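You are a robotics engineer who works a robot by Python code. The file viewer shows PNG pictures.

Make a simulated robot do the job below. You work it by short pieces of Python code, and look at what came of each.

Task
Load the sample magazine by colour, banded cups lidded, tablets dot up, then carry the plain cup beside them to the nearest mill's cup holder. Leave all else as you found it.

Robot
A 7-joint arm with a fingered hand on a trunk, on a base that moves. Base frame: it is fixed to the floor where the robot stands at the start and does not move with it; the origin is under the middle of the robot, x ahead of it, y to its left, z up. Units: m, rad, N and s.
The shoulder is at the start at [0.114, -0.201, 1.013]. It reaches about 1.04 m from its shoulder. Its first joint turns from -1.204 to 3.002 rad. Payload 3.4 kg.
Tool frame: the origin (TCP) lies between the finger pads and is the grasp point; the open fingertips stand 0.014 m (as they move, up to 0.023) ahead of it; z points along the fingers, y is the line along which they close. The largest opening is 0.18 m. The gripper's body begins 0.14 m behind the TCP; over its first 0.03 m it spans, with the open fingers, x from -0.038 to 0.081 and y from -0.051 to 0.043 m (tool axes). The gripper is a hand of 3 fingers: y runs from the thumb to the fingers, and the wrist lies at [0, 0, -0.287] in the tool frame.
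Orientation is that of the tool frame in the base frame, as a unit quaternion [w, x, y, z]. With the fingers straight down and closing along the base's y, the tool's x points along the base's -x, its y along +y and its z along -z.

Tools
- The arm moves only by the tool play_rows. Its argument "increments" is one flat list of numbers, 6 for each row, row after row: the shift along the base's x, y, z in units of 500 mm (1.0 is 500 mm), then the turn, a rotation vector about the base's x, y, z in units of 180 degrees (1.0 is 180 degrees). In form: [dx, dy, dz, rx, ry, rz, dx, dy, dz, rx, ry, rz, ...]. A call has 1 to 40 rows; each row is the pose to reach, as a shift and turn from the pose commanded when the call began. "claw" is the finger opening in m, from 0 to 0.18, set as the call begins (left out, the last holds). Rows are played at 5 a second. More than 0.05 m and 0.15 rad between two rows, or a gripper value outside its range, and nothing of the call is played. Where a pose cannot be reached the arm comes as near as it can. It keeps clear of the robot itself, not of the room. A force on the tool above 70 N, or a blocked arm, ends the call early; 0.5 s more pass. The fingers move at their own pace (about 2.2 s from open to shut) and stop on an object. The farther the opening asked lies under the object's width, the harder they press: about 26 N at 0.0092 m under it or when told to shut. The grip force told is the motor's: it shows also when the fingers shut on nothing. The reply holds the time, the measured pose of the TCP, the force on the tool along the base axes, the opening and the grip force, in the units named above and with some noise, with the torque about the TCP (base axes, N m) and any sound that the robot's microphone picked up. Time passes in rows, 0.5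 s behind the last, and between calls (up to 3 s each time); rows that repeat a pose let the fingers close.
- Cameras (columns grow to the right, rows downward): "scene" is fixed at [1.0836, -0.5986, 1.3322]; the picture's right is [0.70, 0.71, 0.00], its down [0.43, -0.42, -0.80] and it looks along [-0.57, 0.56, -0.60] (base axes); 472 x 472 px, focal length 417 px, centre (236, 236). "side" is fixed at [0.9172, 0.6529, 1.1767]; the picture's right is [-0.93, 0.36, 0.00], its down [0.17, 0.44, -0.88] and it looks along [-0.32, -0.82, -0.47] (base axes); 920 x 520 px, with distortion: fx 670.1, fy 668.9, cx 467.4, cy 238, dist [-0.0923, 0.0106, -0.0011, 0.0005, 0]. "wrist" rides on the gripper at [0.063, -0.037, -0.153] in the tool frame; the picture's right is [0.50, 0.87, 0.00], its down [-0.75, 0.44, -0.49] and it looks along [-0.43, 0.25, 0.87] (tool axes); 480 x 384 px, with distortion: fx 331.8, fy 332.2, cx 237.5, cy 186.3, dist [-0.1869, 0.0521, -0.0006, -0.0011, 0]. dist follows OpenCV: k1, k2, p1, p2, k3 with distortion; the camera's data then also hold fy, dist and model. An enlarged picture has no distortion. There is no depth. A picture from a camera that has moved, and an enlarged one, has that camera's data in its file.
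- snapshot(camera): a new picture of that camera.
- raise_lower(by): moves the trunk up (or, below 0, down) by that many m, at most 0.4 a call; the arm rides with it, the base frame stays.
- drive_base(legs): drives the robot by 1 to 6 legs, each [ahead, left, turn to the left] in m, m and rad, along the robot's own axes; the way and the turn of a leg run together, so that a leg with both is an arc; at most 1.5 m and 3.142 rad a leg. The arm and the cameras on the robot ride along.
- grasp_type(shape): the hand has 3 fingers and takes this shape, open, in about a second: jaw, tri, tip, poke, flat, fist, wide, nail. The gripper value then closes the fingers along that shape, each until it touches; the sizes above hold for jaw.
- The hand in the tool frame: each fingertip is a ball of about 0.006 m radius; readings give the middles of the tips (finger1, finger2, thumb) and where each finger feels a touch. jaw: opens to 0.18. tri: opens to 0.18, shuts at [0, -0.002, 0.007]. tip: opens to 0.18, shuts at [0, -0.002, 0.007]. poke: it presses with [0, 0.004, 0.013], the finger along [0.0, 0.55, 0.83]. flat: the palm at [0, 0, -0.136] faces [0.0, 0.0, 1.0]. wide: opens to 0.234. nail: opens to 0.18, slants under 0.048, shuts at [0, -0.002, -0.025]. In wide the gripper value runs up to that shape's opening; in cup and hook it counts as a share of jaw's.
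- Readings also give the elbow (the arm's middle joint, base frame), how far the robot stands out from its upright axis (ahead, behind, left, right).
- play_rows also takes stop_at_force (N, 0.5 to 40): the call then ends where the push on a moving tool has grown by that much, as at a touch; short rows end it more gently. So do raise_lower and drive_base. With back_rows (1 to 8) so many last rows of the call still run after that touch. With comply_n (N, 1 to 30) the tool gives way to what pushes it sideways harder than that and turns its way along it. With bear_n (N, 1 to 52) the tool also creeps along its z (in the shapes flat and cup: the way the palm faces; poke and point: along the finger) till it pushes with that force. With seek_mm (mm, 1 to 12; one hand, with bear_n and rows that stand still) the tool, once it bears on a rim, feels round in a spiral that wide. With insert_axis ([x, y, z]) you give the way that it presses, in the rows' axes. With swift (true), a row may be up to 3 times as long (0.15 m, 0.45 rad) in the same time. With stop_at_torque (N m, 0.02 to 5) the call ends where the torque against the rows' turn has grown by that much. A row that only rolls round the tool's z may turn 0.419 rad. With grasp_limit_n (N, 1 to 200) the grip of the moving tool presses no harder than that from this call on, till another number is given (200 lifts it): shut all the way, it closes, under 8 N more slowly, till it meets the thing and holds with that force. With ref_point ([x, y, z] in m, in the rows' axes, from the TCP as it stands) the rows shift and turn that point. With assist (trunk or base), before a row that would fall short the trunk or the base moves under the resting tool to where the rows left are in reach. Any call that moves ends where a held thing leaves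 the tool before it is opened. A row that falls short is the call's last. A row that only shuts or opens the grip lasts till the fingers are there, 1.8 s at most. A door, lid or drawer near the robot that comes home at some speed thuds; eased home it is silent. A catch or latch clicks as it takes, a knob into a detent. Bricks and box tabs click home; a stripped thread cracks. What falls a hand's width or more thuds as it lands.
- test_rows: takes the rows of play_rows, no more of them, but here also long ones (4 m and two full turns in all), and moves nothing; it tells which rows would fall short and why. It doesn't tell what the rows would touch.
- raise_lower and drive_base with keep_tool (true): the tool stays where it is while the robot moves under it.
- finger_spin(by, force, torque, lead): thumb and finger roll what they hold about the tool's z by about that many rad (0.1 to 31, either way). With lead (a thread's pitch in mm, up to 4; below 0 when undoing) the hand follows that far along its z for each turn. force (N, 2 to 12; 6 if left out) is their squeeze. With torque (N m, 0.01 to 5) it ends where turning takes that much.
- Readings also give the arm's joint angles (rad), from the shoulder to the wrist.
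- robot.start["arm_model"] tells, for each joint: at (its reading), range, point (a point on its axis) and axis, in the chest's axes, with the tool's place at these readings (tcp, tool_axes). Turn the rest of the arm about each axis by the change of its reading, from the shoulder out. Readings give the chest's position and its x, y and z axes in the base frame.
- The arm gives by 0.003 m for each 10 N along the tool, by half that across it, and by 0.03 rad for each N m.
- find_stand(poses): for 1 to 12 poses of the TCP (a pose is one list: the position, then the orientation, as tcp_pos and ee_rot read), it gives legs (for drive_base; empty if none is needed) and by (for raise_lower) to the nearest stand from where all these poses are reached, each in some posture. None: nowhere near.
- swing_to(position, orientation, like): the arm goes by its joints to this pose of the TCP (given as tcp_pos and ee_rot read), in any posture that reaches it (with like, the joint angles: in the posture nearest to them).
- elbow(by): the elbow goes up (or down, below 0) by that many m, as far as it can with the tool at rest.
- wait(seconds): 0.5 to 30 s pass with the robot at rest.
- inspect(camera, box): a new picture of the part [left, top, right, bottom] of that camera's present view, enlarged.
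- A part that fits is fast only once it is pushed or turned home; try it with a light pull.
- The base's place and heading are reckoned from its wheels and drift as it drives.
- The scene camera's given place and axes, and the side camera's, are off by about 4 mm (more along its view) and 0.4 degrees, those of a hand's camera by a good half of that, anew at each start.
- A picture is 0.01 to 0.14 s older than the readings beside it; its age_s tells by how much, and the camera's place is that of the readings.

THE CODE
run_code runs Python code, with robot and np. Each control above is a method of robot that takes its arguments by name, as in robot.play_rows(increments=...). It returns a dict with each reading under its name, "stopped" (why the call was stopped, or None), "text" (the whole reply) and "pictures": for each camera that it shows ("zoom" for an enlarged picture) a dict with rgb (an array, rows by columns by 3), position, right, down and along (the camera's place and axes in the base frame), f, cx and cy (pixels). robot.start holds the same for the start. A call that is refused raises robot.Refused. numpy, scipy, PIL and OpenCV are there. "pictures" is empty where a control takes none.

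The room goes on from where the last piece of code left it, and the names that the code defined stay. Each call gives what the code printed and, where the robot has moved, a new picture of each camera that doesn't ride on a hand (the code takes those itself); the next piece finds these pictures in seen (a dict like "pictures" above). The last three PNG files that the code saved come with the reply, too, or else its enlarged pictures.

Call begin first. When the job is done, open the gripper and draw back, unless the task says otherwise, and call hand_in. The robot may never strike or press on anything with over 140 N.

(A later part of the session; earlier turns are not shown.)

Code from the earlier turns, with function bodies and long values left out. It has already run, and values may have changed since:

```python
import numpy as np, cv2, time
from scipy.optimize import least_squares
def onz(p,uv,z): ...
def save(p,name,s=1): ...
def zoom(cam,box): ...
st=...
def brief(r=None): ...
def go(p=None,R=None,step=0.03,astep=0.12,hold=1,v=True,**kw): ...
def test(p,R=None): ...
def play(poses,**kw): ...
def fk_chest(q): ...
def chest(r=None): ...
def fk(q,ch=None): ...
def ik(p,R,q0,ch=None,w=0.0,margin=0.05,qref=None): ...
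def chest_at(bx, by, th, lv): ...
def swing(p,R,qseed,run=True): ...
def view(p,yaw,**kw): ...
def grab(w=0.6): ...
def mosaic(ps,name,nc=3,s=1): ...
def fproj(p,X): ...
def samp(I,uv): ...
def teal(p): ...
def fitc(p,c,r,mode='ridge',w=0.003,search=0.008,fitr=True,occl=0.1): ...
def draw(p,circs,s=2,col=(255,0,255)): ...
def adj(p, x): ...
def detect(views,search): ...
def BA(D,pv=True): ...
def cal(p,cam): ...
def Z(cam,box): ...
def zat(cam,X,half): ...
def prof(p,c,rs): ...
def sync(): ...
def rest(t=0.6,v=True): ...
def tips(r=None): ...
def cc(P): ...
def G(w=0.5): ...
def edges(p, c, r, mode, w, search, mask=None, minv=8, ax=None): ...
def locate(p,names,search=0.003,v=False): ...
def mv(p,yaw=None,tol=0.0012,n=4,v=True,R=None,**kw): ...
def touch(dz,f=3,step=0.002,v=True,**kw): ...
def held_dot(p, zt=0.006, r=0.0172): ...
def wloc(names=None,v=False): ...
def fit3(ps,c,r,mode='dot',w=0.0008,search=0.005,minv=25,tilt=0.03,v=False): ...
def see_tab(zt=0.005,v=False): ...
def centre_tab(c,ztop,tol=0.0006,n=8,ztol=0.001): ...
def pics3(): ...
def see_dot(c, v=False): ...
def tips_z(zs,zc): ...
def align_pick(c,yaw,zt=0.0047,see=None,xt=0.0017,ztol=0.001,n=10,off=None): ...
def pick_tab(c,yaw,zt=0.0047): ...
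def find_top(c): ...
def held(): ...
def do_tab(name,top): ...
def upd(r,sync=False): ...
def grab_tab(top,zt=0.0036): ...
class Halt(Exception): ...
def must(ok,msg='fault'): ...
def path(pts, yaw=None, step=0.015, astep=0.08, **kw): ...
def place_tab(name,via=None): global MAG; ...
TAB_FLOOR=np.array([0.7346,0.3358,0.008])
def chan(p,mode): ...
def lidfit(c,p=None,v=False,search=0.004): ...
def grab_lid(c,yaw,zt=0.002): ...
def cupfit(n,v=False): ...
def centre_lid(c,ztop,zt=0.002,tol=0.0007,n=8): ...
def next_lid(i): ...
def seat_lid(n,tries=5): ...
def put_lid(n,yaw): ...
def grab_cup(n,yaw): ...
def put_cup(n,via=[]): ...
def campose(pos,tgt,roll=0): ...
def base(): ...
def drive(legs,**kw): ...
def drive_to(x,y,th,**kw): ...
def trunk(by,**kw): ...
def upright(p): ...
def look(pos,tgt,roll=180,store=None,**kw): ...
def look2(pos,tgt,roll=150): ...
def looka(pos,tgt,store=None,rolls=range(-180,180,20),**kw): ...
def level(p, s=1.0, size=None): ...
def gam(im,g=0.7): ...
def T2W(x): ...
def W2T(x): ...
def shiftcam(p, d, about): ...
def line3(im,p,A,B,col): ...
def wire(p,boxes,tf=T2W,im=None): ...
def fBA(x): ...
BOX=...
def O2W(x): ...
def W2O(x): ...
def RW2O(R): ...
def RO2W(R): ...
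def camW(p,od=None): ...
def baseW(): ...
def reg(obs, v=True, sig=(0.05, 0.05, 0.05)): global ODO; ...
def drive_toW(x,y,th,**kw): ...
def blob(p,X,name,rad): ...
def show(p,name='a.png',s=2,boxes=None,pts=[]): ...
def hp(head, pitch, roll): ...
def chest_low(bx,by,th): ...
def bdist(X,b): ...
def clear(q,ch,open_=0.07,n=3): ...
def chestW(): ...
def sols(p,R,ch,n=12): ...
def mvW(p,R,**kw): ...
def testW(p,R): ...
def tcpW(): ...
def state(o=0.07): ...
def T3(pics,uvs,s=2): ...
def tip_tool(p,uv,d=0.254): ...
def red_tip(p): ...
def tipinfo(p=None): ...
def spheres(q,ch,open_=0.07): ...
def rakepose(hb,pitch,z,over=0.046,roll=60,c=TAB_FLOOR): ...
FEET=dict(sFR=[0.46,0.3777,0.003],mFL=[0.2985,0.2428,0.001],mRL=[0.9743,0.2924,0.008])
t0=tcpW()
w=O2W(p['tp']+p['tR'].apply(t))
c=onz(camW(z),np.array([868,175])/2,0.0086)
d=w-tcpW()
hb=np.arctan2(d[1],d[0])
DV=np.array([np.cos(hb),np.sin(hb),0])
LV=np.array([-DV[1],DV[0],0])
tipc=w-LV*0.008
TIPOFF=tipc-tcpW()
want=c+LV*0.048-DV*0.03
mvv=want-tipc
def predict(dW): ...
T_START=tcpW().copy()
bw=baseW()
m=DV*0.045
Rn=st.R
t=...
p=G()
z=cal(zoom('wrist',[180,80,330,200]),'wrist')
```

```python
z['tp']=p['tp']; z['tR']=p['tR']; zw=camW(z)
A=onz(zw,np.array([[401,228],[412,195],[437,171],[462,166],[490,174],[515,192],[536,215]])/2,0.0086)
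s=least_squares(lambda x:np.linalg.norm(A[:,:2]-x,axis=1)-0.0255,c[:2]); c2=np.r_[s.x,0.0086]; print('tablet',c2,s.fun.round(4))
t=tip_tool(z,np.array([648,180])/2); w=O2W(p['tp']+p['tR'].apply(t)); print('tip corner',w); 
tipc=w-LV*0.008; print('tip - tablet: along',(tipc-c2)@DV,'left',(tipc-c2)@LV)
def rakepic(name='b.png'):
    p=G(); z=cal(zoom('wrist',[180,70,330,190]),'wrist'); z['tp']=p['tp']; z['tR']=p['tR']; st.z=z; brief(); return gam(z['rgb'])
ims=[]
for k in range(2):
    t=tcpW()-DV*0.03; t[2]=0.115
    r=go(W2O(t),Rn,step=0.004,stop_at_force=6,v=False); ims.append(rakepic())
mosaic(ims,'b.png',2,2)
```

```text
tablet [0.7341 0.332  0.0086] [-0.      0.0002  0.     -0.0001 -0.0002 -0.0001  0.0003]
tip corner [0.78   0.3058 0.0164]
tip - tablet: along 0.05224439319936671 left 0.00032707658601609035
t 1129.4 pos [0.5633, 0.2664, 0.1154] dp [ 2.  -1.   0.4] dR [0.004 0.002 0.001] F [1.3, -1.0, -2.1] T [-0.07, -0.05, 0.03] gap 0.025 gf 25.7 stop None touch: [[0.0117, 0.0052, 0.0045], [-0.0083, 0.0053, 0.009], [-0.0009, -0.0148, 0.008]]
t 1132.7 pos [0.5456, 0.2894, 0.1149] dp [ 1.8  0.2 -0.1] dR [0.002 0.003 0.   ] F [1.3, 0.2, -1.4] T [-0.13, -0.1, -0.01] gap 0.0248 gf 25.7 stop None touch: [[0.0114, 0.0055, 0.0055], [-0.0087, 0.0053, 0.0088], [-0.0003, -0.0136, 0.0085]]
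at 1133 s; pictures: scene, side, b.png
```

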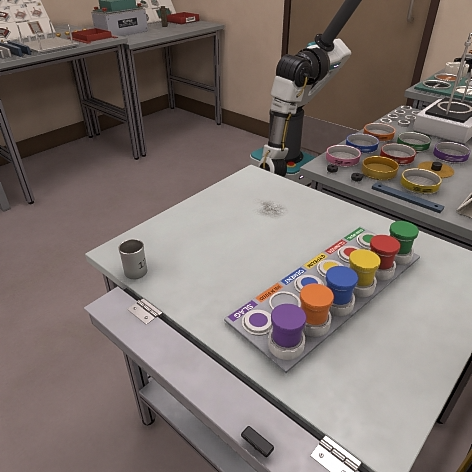

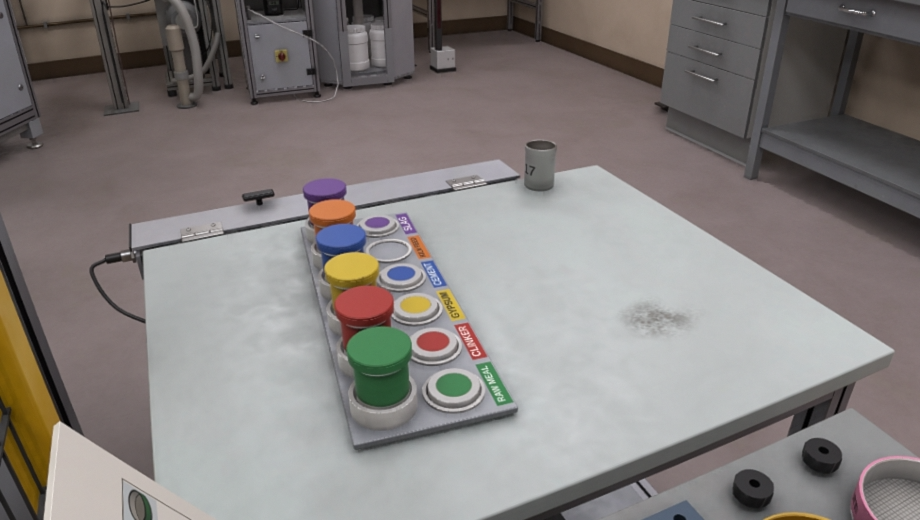

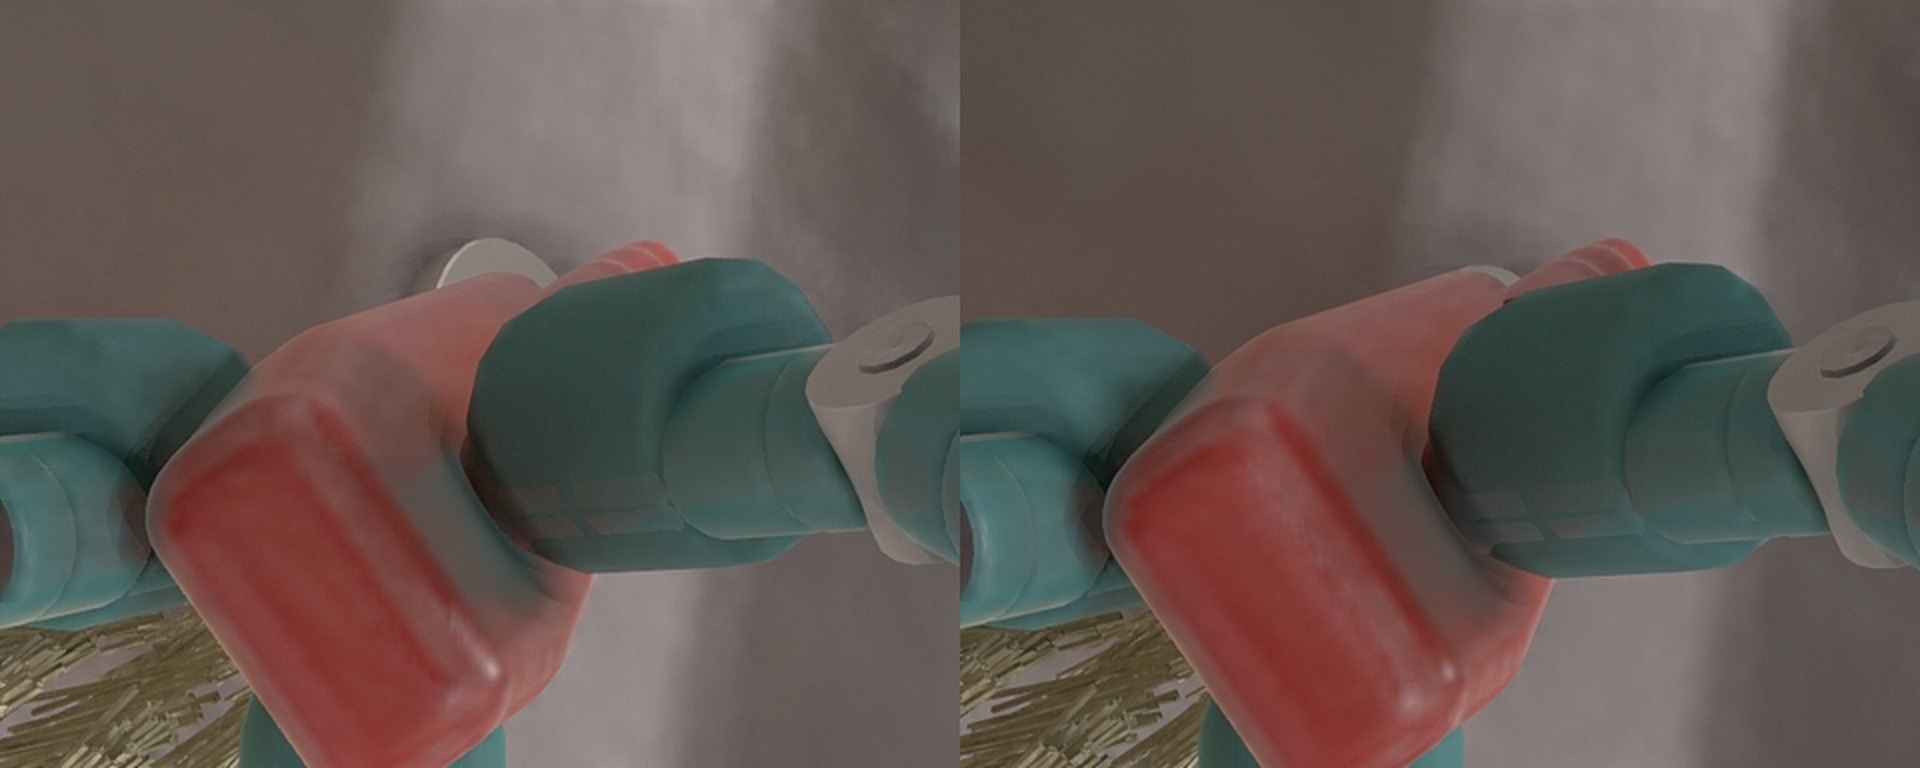

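```python
ims=[]
for dl in (-0.008,0.0,0.0,0.0):
    t=tcpW()-DV*0.025+LV*dl; t[2]=0.115
    r=go(W2O(t),Rn,step=0.005,stop_at_force=6,v=False); ims.append(rakepic()); state(0.025)
mosaic(ims,'b.png',2,1.6)
```

```text
t 1135.1 pos [0.5237, 0.3026, 0.1162] dp [ 0.4 -0.6  1.2] dR [0.004 0.002 0.001] F [0.6, 0.0, -1.6] T [-0.1, -0.08, 0.06] gap 0.0248 gf 25.9 stop None touch: [[0.012, 0.0064, 0.0048], [-0.0087, 0.0048, 0.0094], [-0.0001, -0.0138, 0.0078]]
tcpW [0.5296 0.4959 0.1162] q [ 0.47  0.26  0.06  0.89 -2.42 -0.22 -2.4 ] clear [(0.042, 's_shelf', 'cam'), (0.07, 's_legFR', 'finger'), (0.095, 'floor', 'finger')]
t 1137.5 pos [0.506, 0.3229, 0.116] dp [-1.5  1.3  1. ] dR [0.002 0.003 0.   ] F [0.6, 0.1, -2.1] T [-0.08, -0.08, 0.02] gap 0.0249 gf 25.6 stop None touch: [[0.0124, 0.0066, 0.0049], [-0.009, 0.0047, 0.0091], [-0.0004, -0.0141, 0.0079]]
tcpW [0.5085 0.5126 0.116 ] q [ 0.41  0.22  0.09  0.96 -2.41 -0.23 -2.44] clear [(0.05, 's_shelf', 'cam'), (0.082, 's_legFR', 'finger'), (0.094, 'floor', 'finger')]
t 1139.9 pos [0.491, 0.3397, 0.1156] dp [ 1.2 -2.2  0.6] dR [0.003 0.001 0.003] F [1.1, -0.1, -2.1] T [-0.12, -0.1, 0.01] gap 0.0249 gf 26.5 stop None touch: [[0.0116, 0.0062, 0.0049], [-0.0088, 0.0054, 0.009], [0.0004, -0.0138, 0.0076]]
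tcpW [0.4906 0.5263 0.1156] q [ 0.36  0.19  0.1   1.   -2.41 -0.24 -2.46] clear [(0.061, 's_shelf', 'cam'), (0.094, 'floor', 'finger'), (0.097, 's_legFR', 'finger')]
t 1142.3 pos [0.4755, 0.36, 0.1145] dp [ 0.7  1.3 -0.5] dR [ 0.003 -0.001 -0.001] F [-0.3, -0.7, -1.0] T [-0.14, -0.1, 0.04] gap 0.0249 gf 26.0 stop None touch: [[0.0119, 0.0059, 0.005], [-0.0092, 0.0051, 0.0095], [0.0004, -0.0138, 0.0079]]
tcpW [0.4716 0.5434 0.1145] q [ 0.32  0.17  0.11  1.04 -2.4  -0.25 -2.49] clear [(0.073, 's_shelf', 'cam'), (0.094, 'floor', 'finger'), (0.114, 's_legFR', 'finger')]
at 1142 s; pictures: scene, side, b.png
```

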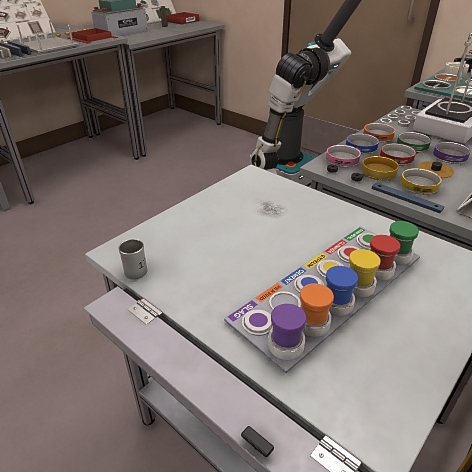

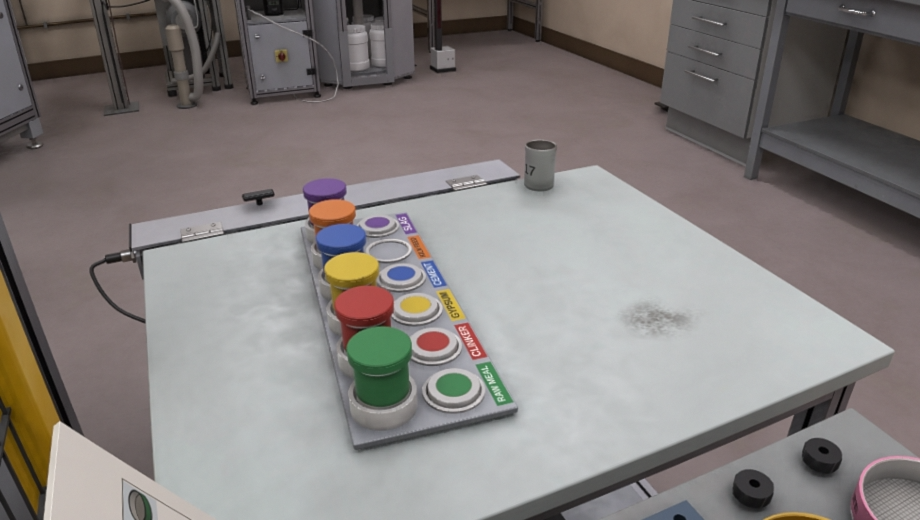

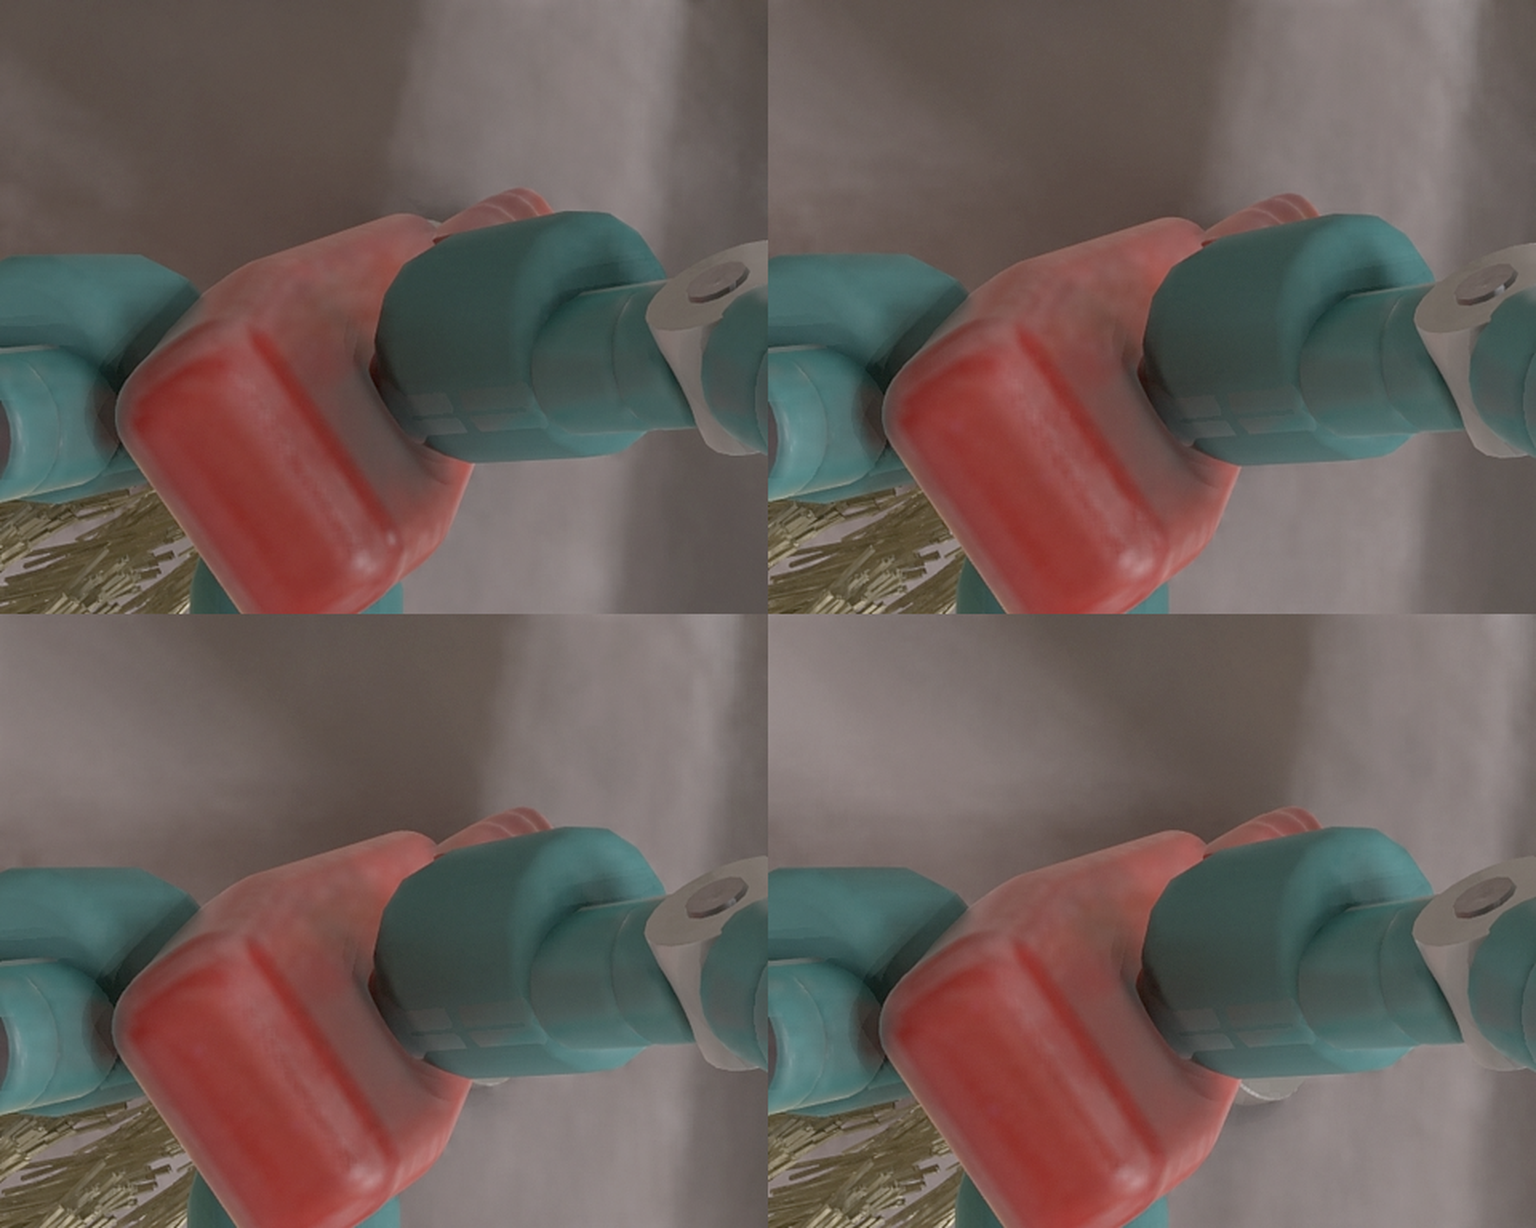

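```python
import inspect as _i
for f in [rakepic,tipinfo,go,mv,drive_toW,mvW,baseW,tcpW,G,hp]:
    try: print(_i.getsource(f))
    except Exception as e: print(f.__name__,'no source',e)
print(baseW(),tcpW(),DV,LV,TIPOFF)
```

```text
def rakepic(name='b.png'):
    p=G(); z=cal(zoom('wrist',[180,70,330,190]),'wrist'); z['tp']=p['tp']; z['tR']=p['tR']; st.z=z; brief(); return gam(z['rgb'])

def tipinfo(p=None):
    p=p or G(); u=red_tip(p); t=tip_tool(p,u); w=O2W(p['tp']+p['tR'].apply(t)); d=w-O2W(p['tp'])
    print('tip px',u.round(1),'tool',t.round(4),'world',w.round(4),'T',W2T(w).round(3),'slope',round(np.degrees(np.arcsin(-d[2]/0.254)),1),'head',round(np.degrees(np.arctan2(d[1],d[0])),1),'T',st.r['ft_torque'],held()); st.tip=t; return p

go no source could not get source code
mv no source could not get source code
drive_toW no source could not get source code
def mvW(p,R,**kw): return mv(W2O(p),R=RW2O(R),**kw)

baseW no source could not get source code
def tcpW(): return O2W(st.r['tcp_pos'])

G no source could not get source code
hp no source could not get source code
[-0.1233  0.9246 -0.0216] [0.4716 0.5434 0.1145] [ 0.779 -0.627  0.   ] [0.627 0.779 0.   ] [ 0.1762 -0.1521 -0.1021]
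at 1142 s; pictures: none, as the robot has not moved
```

```python
import glob,os
p=G(); im=rakepic()
from PIL import Image
Image.fromarray(gam(p['rgb'])).resize((960,768)).save('a.png'); Image.fromarray(im).save('b.png')
```

```text
t 1143.3 pos [0.4755, 0.3599, 0.1145] dp [ 0.7  1.2 -0.5] dR [ 0.003 -0.001 -0.001] F [0.3, -0.2, -1.3] T [-0.09, -0.13, 0.0] gap 0.0249 gf 26.1 stop None touch: [[0.0125, 0.0061, 0.0046], [-0.0095, 0.0051, 0.0086], [-0.0002, -0.014, 0.008]]
at 1143 s; pictures: scene, side, a.png, b.png
```

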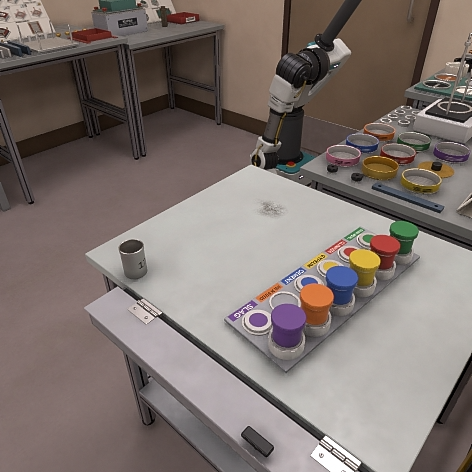

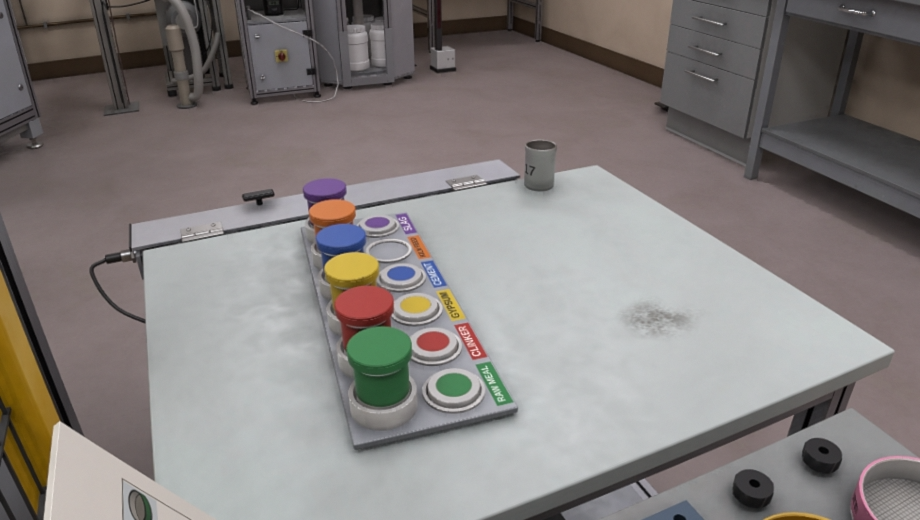

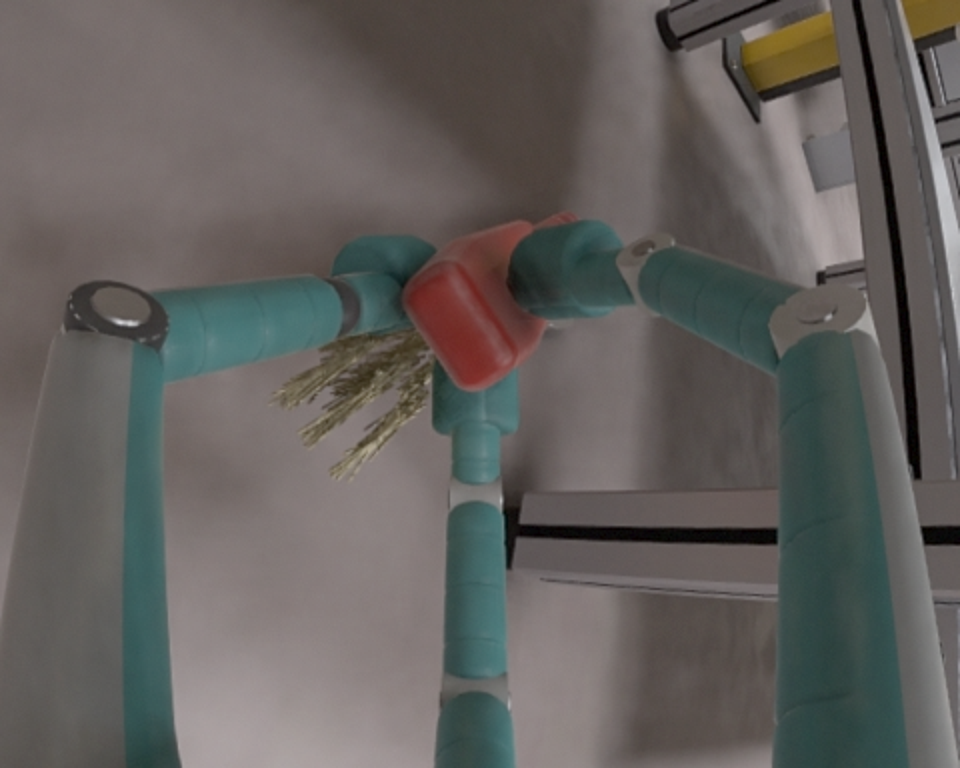

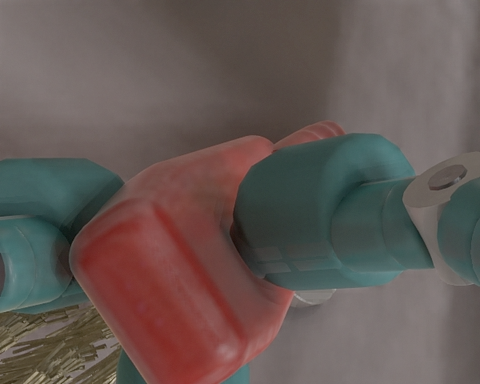

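```python
fs=sorted(glob.glob('/workdir/runs/start0/lib*.py')); print([(os.path.basename(f),os.path.getsize(f)) for f in fs])
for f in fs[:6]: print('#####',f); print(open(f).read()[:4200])
```

```text
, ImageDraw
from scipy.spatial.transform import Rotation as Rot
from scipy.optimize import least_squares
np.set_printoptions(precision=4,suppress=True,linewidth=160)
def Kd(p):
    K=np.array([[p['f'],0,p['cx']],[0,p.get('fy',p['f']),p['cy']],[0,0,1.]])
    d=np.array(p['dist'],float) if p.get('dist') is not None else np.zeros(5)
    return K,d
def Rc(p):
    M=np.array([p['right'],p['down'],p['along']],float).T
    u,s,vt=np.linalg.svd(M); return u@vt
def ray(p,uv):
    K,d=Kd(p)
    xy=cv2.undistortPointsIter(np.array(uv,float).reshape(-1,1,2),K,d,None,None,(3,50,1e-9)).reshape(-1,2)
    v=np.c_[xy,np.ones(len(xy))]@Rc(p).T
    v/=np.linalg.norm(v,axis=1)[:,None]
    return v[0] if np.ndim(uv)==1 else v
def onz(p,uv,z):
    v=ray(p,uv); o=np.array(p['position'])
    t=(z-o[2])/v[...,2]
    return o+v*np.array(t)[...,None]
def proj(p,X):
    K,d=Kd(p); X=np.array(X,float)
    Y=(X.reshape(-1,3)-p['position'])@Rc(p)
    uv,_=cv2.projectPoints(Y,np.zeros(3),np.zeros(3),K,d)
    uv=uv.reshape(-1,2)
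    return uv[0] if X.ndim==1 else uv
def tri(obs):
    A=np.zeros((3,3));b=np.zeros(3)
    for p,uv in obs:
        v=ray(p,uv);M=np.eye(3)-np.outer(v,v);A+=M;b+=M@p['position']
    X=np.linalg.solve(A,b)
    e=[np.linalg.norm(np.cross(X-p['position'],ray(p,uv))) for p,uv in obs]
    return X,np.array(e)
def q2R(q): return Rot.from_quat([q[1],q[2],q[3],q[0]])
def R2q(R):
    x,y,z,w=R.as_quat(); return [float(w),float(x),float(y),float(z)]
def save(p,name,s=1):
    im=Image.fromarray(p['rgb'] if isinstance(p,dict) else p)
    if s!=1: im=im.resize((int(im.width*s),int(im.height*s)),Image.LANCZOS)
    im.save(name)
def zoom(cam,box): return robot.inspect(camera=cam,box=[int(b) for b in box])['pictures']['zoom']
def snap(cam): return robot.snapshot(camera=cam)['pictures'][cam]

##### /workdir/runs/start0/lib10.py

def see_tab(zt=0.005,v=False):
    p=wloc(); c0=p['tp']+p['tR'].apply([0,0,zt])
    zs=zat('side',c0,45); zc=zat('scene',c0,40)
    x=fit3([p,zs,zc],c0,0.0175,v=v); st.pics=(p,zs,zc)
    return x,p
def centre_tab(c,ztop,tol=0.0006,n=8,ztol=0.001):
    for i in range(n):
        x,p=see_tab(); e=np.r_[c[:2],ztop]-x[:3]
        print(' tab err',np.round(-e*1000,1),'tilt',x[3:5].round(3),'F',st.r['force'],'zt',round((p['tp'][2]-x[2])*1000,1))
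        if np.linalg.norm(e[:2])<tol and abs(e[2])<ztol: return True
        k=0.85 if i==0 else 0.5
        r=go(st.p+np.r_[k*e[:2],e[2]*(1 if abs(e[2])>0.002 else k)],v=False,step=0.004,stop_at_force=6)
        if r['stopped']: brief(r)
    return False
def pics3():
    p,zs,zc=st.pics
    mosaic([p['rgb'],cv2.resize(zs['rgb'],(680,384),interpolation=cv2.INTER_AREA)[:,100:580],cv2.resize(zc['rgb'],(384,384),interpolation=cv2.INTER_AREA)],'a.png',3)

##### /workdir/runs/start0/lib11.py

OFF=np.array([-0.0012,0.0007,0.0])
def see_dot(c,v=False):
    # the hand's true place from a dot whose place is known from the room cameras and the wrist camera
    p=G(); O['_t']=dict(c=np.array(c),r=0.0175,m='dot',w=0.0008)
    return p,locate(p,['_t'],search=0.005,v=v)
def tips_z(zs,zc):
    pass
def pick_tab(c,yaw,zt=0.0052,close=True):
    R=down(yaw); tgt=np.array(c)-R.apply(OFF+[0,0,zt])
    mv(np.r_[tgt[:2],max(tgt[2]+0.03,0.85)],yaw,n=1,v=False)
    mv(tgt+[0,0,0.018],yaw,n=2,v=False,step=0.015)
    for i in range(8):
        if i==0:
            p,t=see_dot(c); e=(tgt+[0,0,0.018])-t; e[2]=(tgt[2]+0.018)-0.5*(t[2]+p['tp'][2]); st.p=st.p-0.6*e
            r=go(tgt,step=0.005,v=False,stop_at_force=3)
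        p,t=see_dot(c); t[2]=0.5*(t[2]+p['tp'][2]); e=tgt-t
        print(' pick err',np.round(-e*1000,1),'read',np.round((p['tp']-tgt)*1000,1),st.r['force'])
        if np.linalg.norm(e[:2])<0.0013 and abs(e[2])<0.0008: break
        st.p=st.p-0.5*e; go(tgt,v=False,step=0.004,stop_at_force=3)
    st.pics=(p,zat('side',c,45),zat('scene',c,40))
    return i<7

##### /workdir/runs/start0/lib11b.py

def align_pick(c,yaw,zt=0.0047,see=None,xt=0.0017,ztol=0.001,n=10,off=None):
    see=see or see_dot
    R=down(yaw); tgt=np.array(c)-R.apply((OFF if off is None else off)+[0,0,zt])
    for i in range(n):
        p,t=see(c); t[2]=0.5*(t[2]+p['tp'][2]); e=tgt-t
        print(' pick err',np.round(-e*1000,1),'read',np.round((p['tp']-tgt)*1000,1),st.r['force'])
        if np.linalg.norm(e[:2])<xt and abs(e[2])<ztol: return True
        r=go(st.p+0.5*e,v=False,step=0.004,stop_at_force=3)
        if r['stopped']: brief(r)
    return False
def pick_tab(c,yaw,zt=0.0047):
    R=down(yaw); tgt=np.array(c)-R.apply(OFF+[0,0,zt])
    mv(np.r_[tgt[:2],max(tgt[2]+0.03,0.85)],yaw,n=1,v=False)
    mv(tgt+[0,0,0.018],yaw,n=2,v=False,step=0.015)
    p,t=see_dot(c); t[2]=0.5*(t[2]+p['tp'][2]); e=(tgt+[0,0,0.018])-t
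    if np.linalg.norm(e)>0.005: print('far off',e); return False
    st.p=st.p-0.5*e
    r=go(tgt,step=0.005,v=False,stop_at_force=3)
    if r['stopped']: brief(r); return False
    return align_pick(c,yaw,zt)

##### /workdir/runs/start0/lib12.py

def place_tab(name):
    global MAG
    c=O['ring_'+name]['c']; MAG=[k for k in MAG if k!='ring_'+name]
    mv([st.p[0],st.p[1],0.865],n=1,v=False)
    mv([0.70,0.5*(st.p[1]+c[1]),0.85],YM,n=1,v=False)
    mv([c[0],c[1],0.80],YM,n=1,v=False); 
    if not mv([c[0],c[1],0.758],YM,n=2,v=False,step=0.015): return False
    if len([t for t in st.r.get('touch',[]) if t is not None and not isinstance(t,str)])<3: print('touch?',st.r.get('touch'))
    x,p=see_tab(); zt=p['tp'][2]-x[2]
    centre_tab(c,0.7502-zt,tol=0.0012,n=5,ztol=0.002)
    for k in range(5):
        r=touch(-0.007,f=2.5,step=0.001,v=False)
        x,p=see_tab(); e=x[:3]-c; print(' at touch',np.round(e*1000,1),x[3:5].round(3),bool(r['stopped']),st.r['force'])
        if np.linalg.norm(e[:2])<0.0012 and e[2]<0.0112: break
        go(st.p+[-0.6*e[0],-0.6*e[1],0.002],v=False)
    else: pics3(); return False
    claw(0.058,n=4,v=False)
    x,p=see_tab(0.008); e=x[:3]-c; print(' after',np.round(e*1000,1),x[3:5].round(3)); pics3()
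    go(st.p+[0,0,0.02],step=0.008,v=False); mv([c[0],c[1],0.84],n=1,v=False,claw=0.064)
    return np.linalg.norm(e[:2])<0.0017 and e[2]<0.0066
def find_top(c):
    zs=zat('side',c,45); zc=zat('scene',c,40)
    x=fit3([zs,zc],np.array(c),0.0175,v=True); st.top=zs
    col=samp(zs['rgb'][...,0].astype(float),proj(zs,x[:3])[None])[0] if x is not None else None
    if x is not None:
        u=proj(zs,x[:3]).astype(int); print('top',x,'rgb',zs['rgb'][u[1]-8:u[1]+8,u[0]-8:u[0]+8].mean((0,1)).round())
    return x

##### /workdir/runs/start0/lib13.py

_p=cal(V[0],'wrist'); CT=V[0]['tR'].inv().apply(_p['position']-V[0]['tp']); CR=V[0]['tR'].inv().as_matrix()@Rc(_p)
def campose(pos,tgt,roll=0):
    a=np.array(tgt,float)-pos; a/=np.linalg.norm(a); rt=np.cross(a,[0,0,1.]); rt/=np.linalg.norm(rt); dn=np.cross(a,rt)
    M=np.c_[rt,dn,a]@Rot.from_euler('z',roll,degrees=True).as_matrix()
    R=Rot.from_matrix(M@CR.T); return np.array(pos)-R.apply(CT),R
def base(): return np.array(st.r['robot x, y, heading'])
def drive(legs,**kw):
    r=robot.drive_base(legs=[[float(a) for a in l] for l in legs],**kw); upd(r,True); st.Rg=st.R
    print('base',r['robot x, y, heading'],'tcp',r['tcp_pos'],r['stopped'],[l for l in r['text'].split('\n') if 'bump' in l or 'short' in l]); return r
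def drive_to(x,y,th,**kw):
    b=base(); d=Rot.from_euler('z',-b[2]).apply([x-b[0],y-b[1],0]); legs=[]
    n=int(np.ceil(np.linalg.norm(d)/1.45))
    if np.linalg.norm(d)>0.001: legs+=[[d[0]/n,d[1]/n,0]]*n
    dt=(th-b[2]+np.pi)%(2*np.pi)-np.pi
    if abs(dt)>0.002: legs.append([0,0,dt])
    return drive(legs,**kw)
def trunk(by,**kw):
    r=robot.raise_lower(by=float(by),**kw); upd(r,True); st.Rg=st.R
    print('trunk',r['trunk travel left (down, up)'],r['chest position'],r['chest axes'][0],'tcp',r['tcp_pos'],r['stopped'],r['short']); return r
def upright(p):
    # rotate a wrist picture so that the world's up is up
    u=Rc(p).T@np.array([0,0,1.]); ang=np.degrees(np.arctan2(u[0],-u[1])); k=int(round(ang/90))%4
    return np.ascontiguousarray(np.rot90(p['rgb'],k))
at 1143 s; pictures: none, as the robot has not moved
```

```python
print([(os.path.basename(f),os.path.getsize(f)) for f in fs])
for f in fs[6:]:
    b=os.path.basename(f)
    if b.startswith('lib1') : print('#####',f); print(open(f).read()[:4200])
```

```text
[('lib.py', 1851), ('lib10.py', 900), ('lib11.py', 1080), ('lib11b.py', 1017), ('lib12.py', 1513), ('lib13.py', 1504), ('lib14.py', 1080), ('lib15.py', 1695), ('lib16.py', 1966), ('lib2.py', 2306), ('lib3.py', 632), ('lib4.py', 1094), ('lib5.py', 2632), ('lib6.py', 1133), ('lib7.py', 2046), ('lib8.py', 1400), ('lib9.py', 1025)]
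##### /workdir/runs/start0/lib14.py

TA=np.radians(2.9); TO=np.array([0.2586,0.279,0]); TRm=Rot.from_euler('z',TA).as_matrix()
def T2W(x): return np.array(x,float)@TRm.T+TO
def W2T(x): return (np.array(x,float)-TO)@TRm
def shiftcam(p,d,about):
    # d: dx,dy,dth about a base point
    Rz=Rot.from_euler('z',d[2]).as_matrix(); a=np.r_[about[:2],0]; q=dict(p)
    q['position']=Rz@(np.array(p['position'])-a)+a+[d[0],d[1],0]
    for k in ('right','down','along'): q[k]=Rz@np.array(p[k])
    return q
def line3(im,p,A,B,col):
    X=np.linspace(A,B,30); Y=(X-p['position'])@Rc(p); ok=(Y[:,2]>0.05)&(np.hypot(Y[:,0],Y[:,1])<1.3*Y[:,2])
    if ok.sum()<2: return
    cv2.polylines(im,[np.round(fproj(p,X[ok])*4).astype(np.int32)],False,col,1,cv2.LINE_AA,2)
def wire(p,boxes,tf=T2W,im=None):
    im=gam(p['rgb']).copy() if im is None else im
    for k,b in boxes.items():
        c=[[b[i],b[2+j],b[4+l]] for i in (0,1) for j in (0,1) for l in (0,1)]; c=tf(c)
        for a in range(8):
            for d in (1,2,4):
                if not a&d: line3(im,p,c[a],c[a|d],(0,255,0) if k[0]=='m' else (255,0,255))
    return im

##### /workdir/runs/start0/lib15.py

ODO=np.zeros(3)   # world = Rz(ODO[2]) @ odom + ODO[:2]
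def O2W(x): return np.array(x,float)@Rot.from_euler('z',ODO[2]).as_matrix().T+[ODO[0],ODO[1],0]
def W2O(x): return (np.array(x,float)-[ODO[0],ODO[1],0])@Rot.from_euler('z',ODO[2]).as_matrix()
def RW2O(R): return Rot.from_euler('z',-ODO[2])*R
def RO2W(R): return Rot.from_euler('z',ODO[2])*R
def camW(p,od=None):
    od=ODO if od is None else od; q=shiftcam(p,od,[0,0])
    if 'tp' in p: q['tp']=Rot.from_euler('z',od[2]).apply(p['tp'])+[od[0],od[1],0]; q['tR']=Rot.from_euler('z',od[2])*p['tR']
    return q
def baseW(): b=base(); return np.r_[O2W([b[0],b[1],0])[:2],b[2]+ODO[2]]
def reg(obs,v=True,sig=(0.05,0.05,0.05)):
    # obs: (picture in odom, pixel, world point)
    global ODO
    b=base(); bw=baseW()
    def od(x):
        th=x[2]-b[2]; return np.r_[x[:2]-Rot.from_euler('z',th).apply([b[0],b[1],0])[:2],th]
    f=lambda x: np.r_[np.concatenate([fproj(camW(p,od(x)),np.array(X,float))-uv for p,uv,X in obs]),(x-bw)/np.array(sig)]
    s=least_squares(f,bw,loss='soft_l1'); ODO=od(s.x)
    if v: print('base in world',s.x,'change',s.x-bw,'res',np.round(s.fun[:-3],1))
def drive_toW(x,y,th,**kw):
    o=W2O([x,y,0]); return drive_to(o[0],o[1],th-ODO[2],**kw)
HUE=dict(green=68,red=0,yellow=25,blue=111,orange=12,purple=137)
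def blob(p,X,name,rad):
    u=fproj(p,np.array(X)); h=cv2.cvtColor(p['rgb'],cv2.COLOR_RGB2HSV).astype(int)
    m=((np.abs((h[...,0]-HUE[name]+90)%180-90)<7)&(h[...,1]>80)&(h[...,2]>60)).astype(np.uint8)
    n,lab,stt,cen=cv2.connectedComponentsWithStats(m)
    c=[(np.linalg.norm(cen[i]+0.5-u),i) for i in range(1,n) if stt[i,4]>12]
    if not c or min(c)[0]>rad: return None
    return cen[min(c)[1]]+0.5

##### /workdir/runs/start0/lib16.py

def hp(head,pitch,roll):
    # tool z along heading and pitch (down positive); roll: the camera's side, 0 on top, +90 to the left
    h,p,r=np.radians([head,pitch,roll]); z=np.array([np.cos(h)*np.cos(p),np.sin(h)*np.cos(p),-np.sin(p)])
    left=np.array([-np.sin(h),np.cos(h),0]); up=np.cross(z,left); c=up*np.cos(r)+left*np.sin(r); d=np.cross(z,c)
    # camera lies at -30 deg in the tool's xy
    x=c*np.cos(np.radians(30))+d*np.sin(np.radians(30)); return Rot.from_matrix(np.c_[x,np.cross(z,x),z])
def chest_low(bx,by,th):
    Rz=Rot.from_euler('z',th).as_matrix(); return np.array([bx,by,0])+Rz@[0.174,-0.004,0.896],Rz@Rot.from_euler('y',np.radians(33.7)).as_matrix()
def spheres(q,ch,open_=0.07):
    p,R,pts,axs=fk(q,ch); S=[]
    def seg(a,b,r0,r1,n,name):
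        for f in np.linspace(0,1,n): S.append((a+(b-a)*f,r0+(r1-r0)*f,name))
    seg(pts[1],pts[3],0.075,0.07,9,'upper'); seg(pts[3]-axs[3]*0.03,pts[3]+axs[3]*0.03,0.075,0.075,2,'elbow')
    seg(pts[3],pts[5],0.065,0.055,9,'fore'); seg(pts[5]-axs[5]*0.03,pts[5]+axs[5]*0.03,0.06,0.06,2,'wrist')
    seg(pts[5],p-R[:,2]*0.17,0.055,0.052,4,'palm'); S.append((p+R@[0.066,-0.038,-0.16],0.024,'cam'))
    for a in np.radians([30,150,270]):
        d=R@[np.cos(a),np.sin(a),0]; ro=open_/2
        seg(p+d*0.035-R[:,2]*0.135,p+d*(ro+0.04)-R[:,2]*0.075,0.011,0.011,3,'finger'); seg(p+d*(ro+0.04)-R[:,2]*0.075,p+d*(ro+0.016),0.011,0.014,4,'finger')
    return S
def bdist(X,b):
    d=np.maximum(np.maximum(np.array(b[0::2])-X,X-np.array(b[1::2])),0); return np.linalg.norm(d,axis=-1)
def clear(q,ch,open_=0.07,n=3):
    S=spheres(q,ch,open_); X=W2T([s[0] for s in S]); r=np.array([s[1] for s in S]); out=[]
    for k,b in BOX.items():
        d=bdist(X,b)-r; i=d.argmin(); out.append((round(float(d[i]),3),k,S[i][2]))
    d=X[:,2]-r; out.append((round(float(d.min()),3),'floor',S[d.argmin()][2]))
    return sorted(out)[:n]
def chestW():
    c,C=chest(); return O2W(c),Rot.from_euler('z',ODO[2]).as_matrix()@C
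at 1143 s; pictures: none, as the robot has not moved
```

```python
for f in fs:
    b=os.path.basename(f)
    if b[3] in '234': print('#####',f); print(open(f).read()[:4200])
```

```text
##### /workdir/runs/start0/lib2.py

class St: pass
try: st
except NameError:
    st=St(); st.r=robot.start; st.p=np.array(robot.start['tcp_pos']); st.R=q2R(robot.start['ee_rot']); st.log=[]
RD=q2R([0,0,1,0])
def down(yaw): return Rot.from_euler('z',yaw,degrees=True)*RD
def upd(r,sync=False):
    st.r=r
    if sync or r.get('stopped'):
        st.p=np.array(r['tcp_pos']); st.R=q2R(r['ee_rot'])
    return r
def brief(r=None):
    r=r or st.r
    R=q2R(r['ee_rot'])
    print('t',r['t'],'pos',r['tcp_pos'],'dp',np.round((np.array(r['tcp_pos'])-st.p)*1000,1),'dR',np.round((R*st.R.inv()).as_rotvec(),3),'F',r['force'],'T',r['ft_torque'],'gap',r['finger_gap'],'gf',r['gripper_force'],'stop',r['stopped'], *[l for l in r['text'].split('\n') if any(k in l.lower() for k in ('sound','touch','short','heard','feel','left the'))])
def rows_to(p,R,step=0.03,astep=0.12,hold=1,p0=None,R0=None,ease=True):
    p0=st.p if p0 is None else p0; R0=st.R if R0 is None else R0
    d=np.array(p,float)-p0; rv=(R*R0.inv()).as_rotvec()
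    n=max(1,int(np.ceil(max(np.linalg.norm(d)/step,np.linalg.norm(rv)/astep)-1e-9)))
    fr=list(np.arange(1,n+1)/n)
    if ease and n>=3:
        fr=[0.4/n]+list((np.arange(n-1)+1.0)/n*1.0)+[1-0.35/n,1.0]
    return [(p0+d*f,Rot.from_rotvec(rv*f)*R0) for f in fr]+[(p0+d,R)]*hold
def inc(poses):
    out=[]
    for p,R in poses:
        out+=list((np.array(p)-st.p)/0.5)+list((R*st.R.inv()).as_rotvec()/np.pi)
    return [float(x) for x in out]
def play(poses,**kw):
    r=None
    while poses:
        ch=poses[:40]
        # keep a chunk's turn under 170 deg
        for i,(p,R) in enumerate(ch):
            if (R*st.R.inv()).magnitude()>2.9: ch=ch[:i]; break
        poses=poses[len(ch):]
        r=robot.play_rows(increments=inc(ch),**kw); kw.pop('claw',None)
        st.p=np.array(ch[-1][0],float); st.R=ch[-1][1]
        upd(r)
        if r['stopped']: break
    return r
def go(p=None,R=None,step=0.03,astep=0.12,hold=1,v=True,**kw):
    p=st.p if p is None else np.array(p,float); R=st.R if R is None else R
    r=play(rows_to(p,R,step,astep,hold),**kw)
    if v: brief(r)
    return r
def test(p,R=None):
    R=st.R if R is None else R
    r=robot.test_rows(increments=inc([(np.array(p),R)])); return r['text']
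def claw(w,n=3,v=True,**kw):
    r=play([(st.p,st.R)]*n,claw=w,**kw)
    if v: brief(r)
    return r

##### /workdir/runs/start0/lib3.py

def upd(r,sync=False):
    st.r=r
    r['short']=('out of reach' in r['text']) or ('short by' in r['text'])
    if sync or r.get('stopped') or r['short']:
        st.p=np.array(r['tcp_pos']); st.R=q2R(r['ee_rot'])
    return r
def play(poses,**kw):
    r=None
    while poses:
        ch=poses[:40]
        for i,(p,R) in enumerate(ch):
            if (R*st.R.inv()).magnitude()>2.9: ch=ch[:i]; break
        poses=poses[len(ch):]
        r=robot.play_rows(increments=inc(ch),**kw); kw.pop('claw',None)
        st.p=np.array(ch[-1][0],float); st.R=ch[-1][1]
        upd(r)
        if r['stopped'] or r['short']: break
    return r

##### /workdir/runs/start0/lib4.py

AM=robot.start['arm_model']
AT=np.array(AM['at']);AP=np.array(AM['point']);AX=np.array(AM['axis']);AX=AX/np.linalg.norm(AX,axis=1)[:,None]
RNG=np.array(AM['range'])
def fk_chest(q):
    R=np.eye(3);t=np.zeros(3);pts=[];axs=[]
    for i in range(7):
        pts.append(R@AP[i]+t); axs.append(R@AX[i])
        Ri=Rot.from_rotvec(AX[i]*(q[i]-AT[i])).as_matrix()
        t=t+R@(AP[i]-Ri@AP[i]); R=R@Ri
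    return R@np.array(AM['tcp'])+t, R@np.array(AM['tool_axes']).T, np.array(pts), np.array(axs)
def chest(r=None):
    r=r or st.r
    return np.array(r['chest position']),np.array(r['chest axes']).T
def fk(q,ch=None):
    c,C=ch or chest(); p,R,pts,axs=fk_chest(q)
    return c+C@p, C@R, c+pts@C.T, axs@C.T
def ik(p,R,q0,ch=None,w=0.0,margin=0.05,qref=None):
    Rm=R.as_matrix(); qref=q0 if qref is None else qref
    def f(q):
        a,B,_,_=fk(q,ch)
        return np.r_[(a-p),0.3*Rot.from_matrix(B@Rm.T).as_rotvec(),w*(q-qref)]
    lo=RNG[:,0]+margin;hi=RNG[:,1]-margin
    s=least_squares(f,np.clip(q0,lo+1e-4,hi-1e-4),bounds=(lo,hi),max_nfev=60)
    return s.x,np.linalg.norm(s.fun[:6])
at 1143 s; pictures: none, as the robot has not moved
```

```python
z=camW(st.z); print(st.z['rgb'].shape)
P=np.array([onz(z,u,0.0086) for u in [(297,296),(305,301),(315,303),(325,301),(335,293)]]); print(P)
tip=tcpW()+TIPOFF; print('tip',tip); print('along,left',np.c_[(P-tip)@DV,(P-tip)@LV])
p=tipinfo()
Image.fromarray(gam(st.z['rgb'])[250:340,270:370]).resize((900,810),Image.BICUBIC).save('a.png')
print(BOX)
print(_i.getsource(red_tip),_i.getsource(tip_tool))
```

```text
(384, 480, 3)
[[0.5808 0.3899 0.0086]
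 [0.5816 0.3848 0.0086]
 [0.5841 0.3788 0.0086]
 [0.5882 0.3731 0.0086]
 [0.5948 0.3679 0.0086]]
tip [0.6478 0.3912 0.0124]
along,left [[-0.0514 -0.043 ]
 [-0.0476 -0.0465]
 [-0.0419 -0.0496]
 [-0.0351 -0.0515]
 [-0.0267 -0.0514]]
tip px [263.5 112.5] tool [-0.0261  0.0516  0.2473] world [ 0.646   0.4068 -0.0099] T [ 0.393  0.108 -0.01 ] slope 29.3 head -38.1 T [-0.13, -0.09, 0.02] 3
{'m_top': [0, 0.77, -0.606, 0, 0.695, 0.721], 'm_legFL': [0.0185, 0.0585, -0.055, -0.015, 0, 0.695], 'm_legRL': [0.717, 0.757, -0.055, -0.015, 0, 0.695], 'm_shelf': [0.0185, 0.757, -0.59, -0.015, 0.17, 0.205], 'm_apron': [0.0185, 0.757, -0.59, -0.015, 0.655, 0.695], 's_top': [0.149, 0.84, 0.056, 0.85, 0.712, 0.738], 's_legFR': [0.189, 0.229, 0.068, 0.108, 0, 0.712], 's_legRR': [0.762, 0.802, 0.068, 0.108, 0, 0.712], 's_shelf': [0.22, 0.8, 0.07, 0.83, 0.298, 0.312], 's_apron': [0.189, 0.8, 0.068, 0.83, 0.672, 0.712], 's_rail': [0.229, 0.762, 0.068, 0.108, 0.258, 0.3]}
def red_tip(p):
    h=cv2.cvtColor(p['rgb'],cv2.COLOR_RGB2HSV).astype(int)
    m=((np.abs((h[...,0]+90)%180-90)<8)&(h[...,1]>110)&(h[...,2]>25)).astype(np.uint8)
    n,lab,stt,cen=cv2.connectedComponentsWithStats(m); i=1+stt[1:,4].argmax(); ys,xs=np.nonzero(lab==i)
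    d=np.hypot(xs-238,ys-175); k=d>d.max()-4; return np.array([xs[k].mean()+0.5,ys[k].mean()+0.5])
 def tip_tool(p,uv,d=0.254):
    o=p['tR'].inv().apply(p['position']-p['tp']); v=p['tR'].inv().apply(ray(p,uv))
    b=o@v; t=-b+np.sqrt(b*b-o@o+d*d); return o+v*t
at 1144 s; pictures: scene, side, a.png
```

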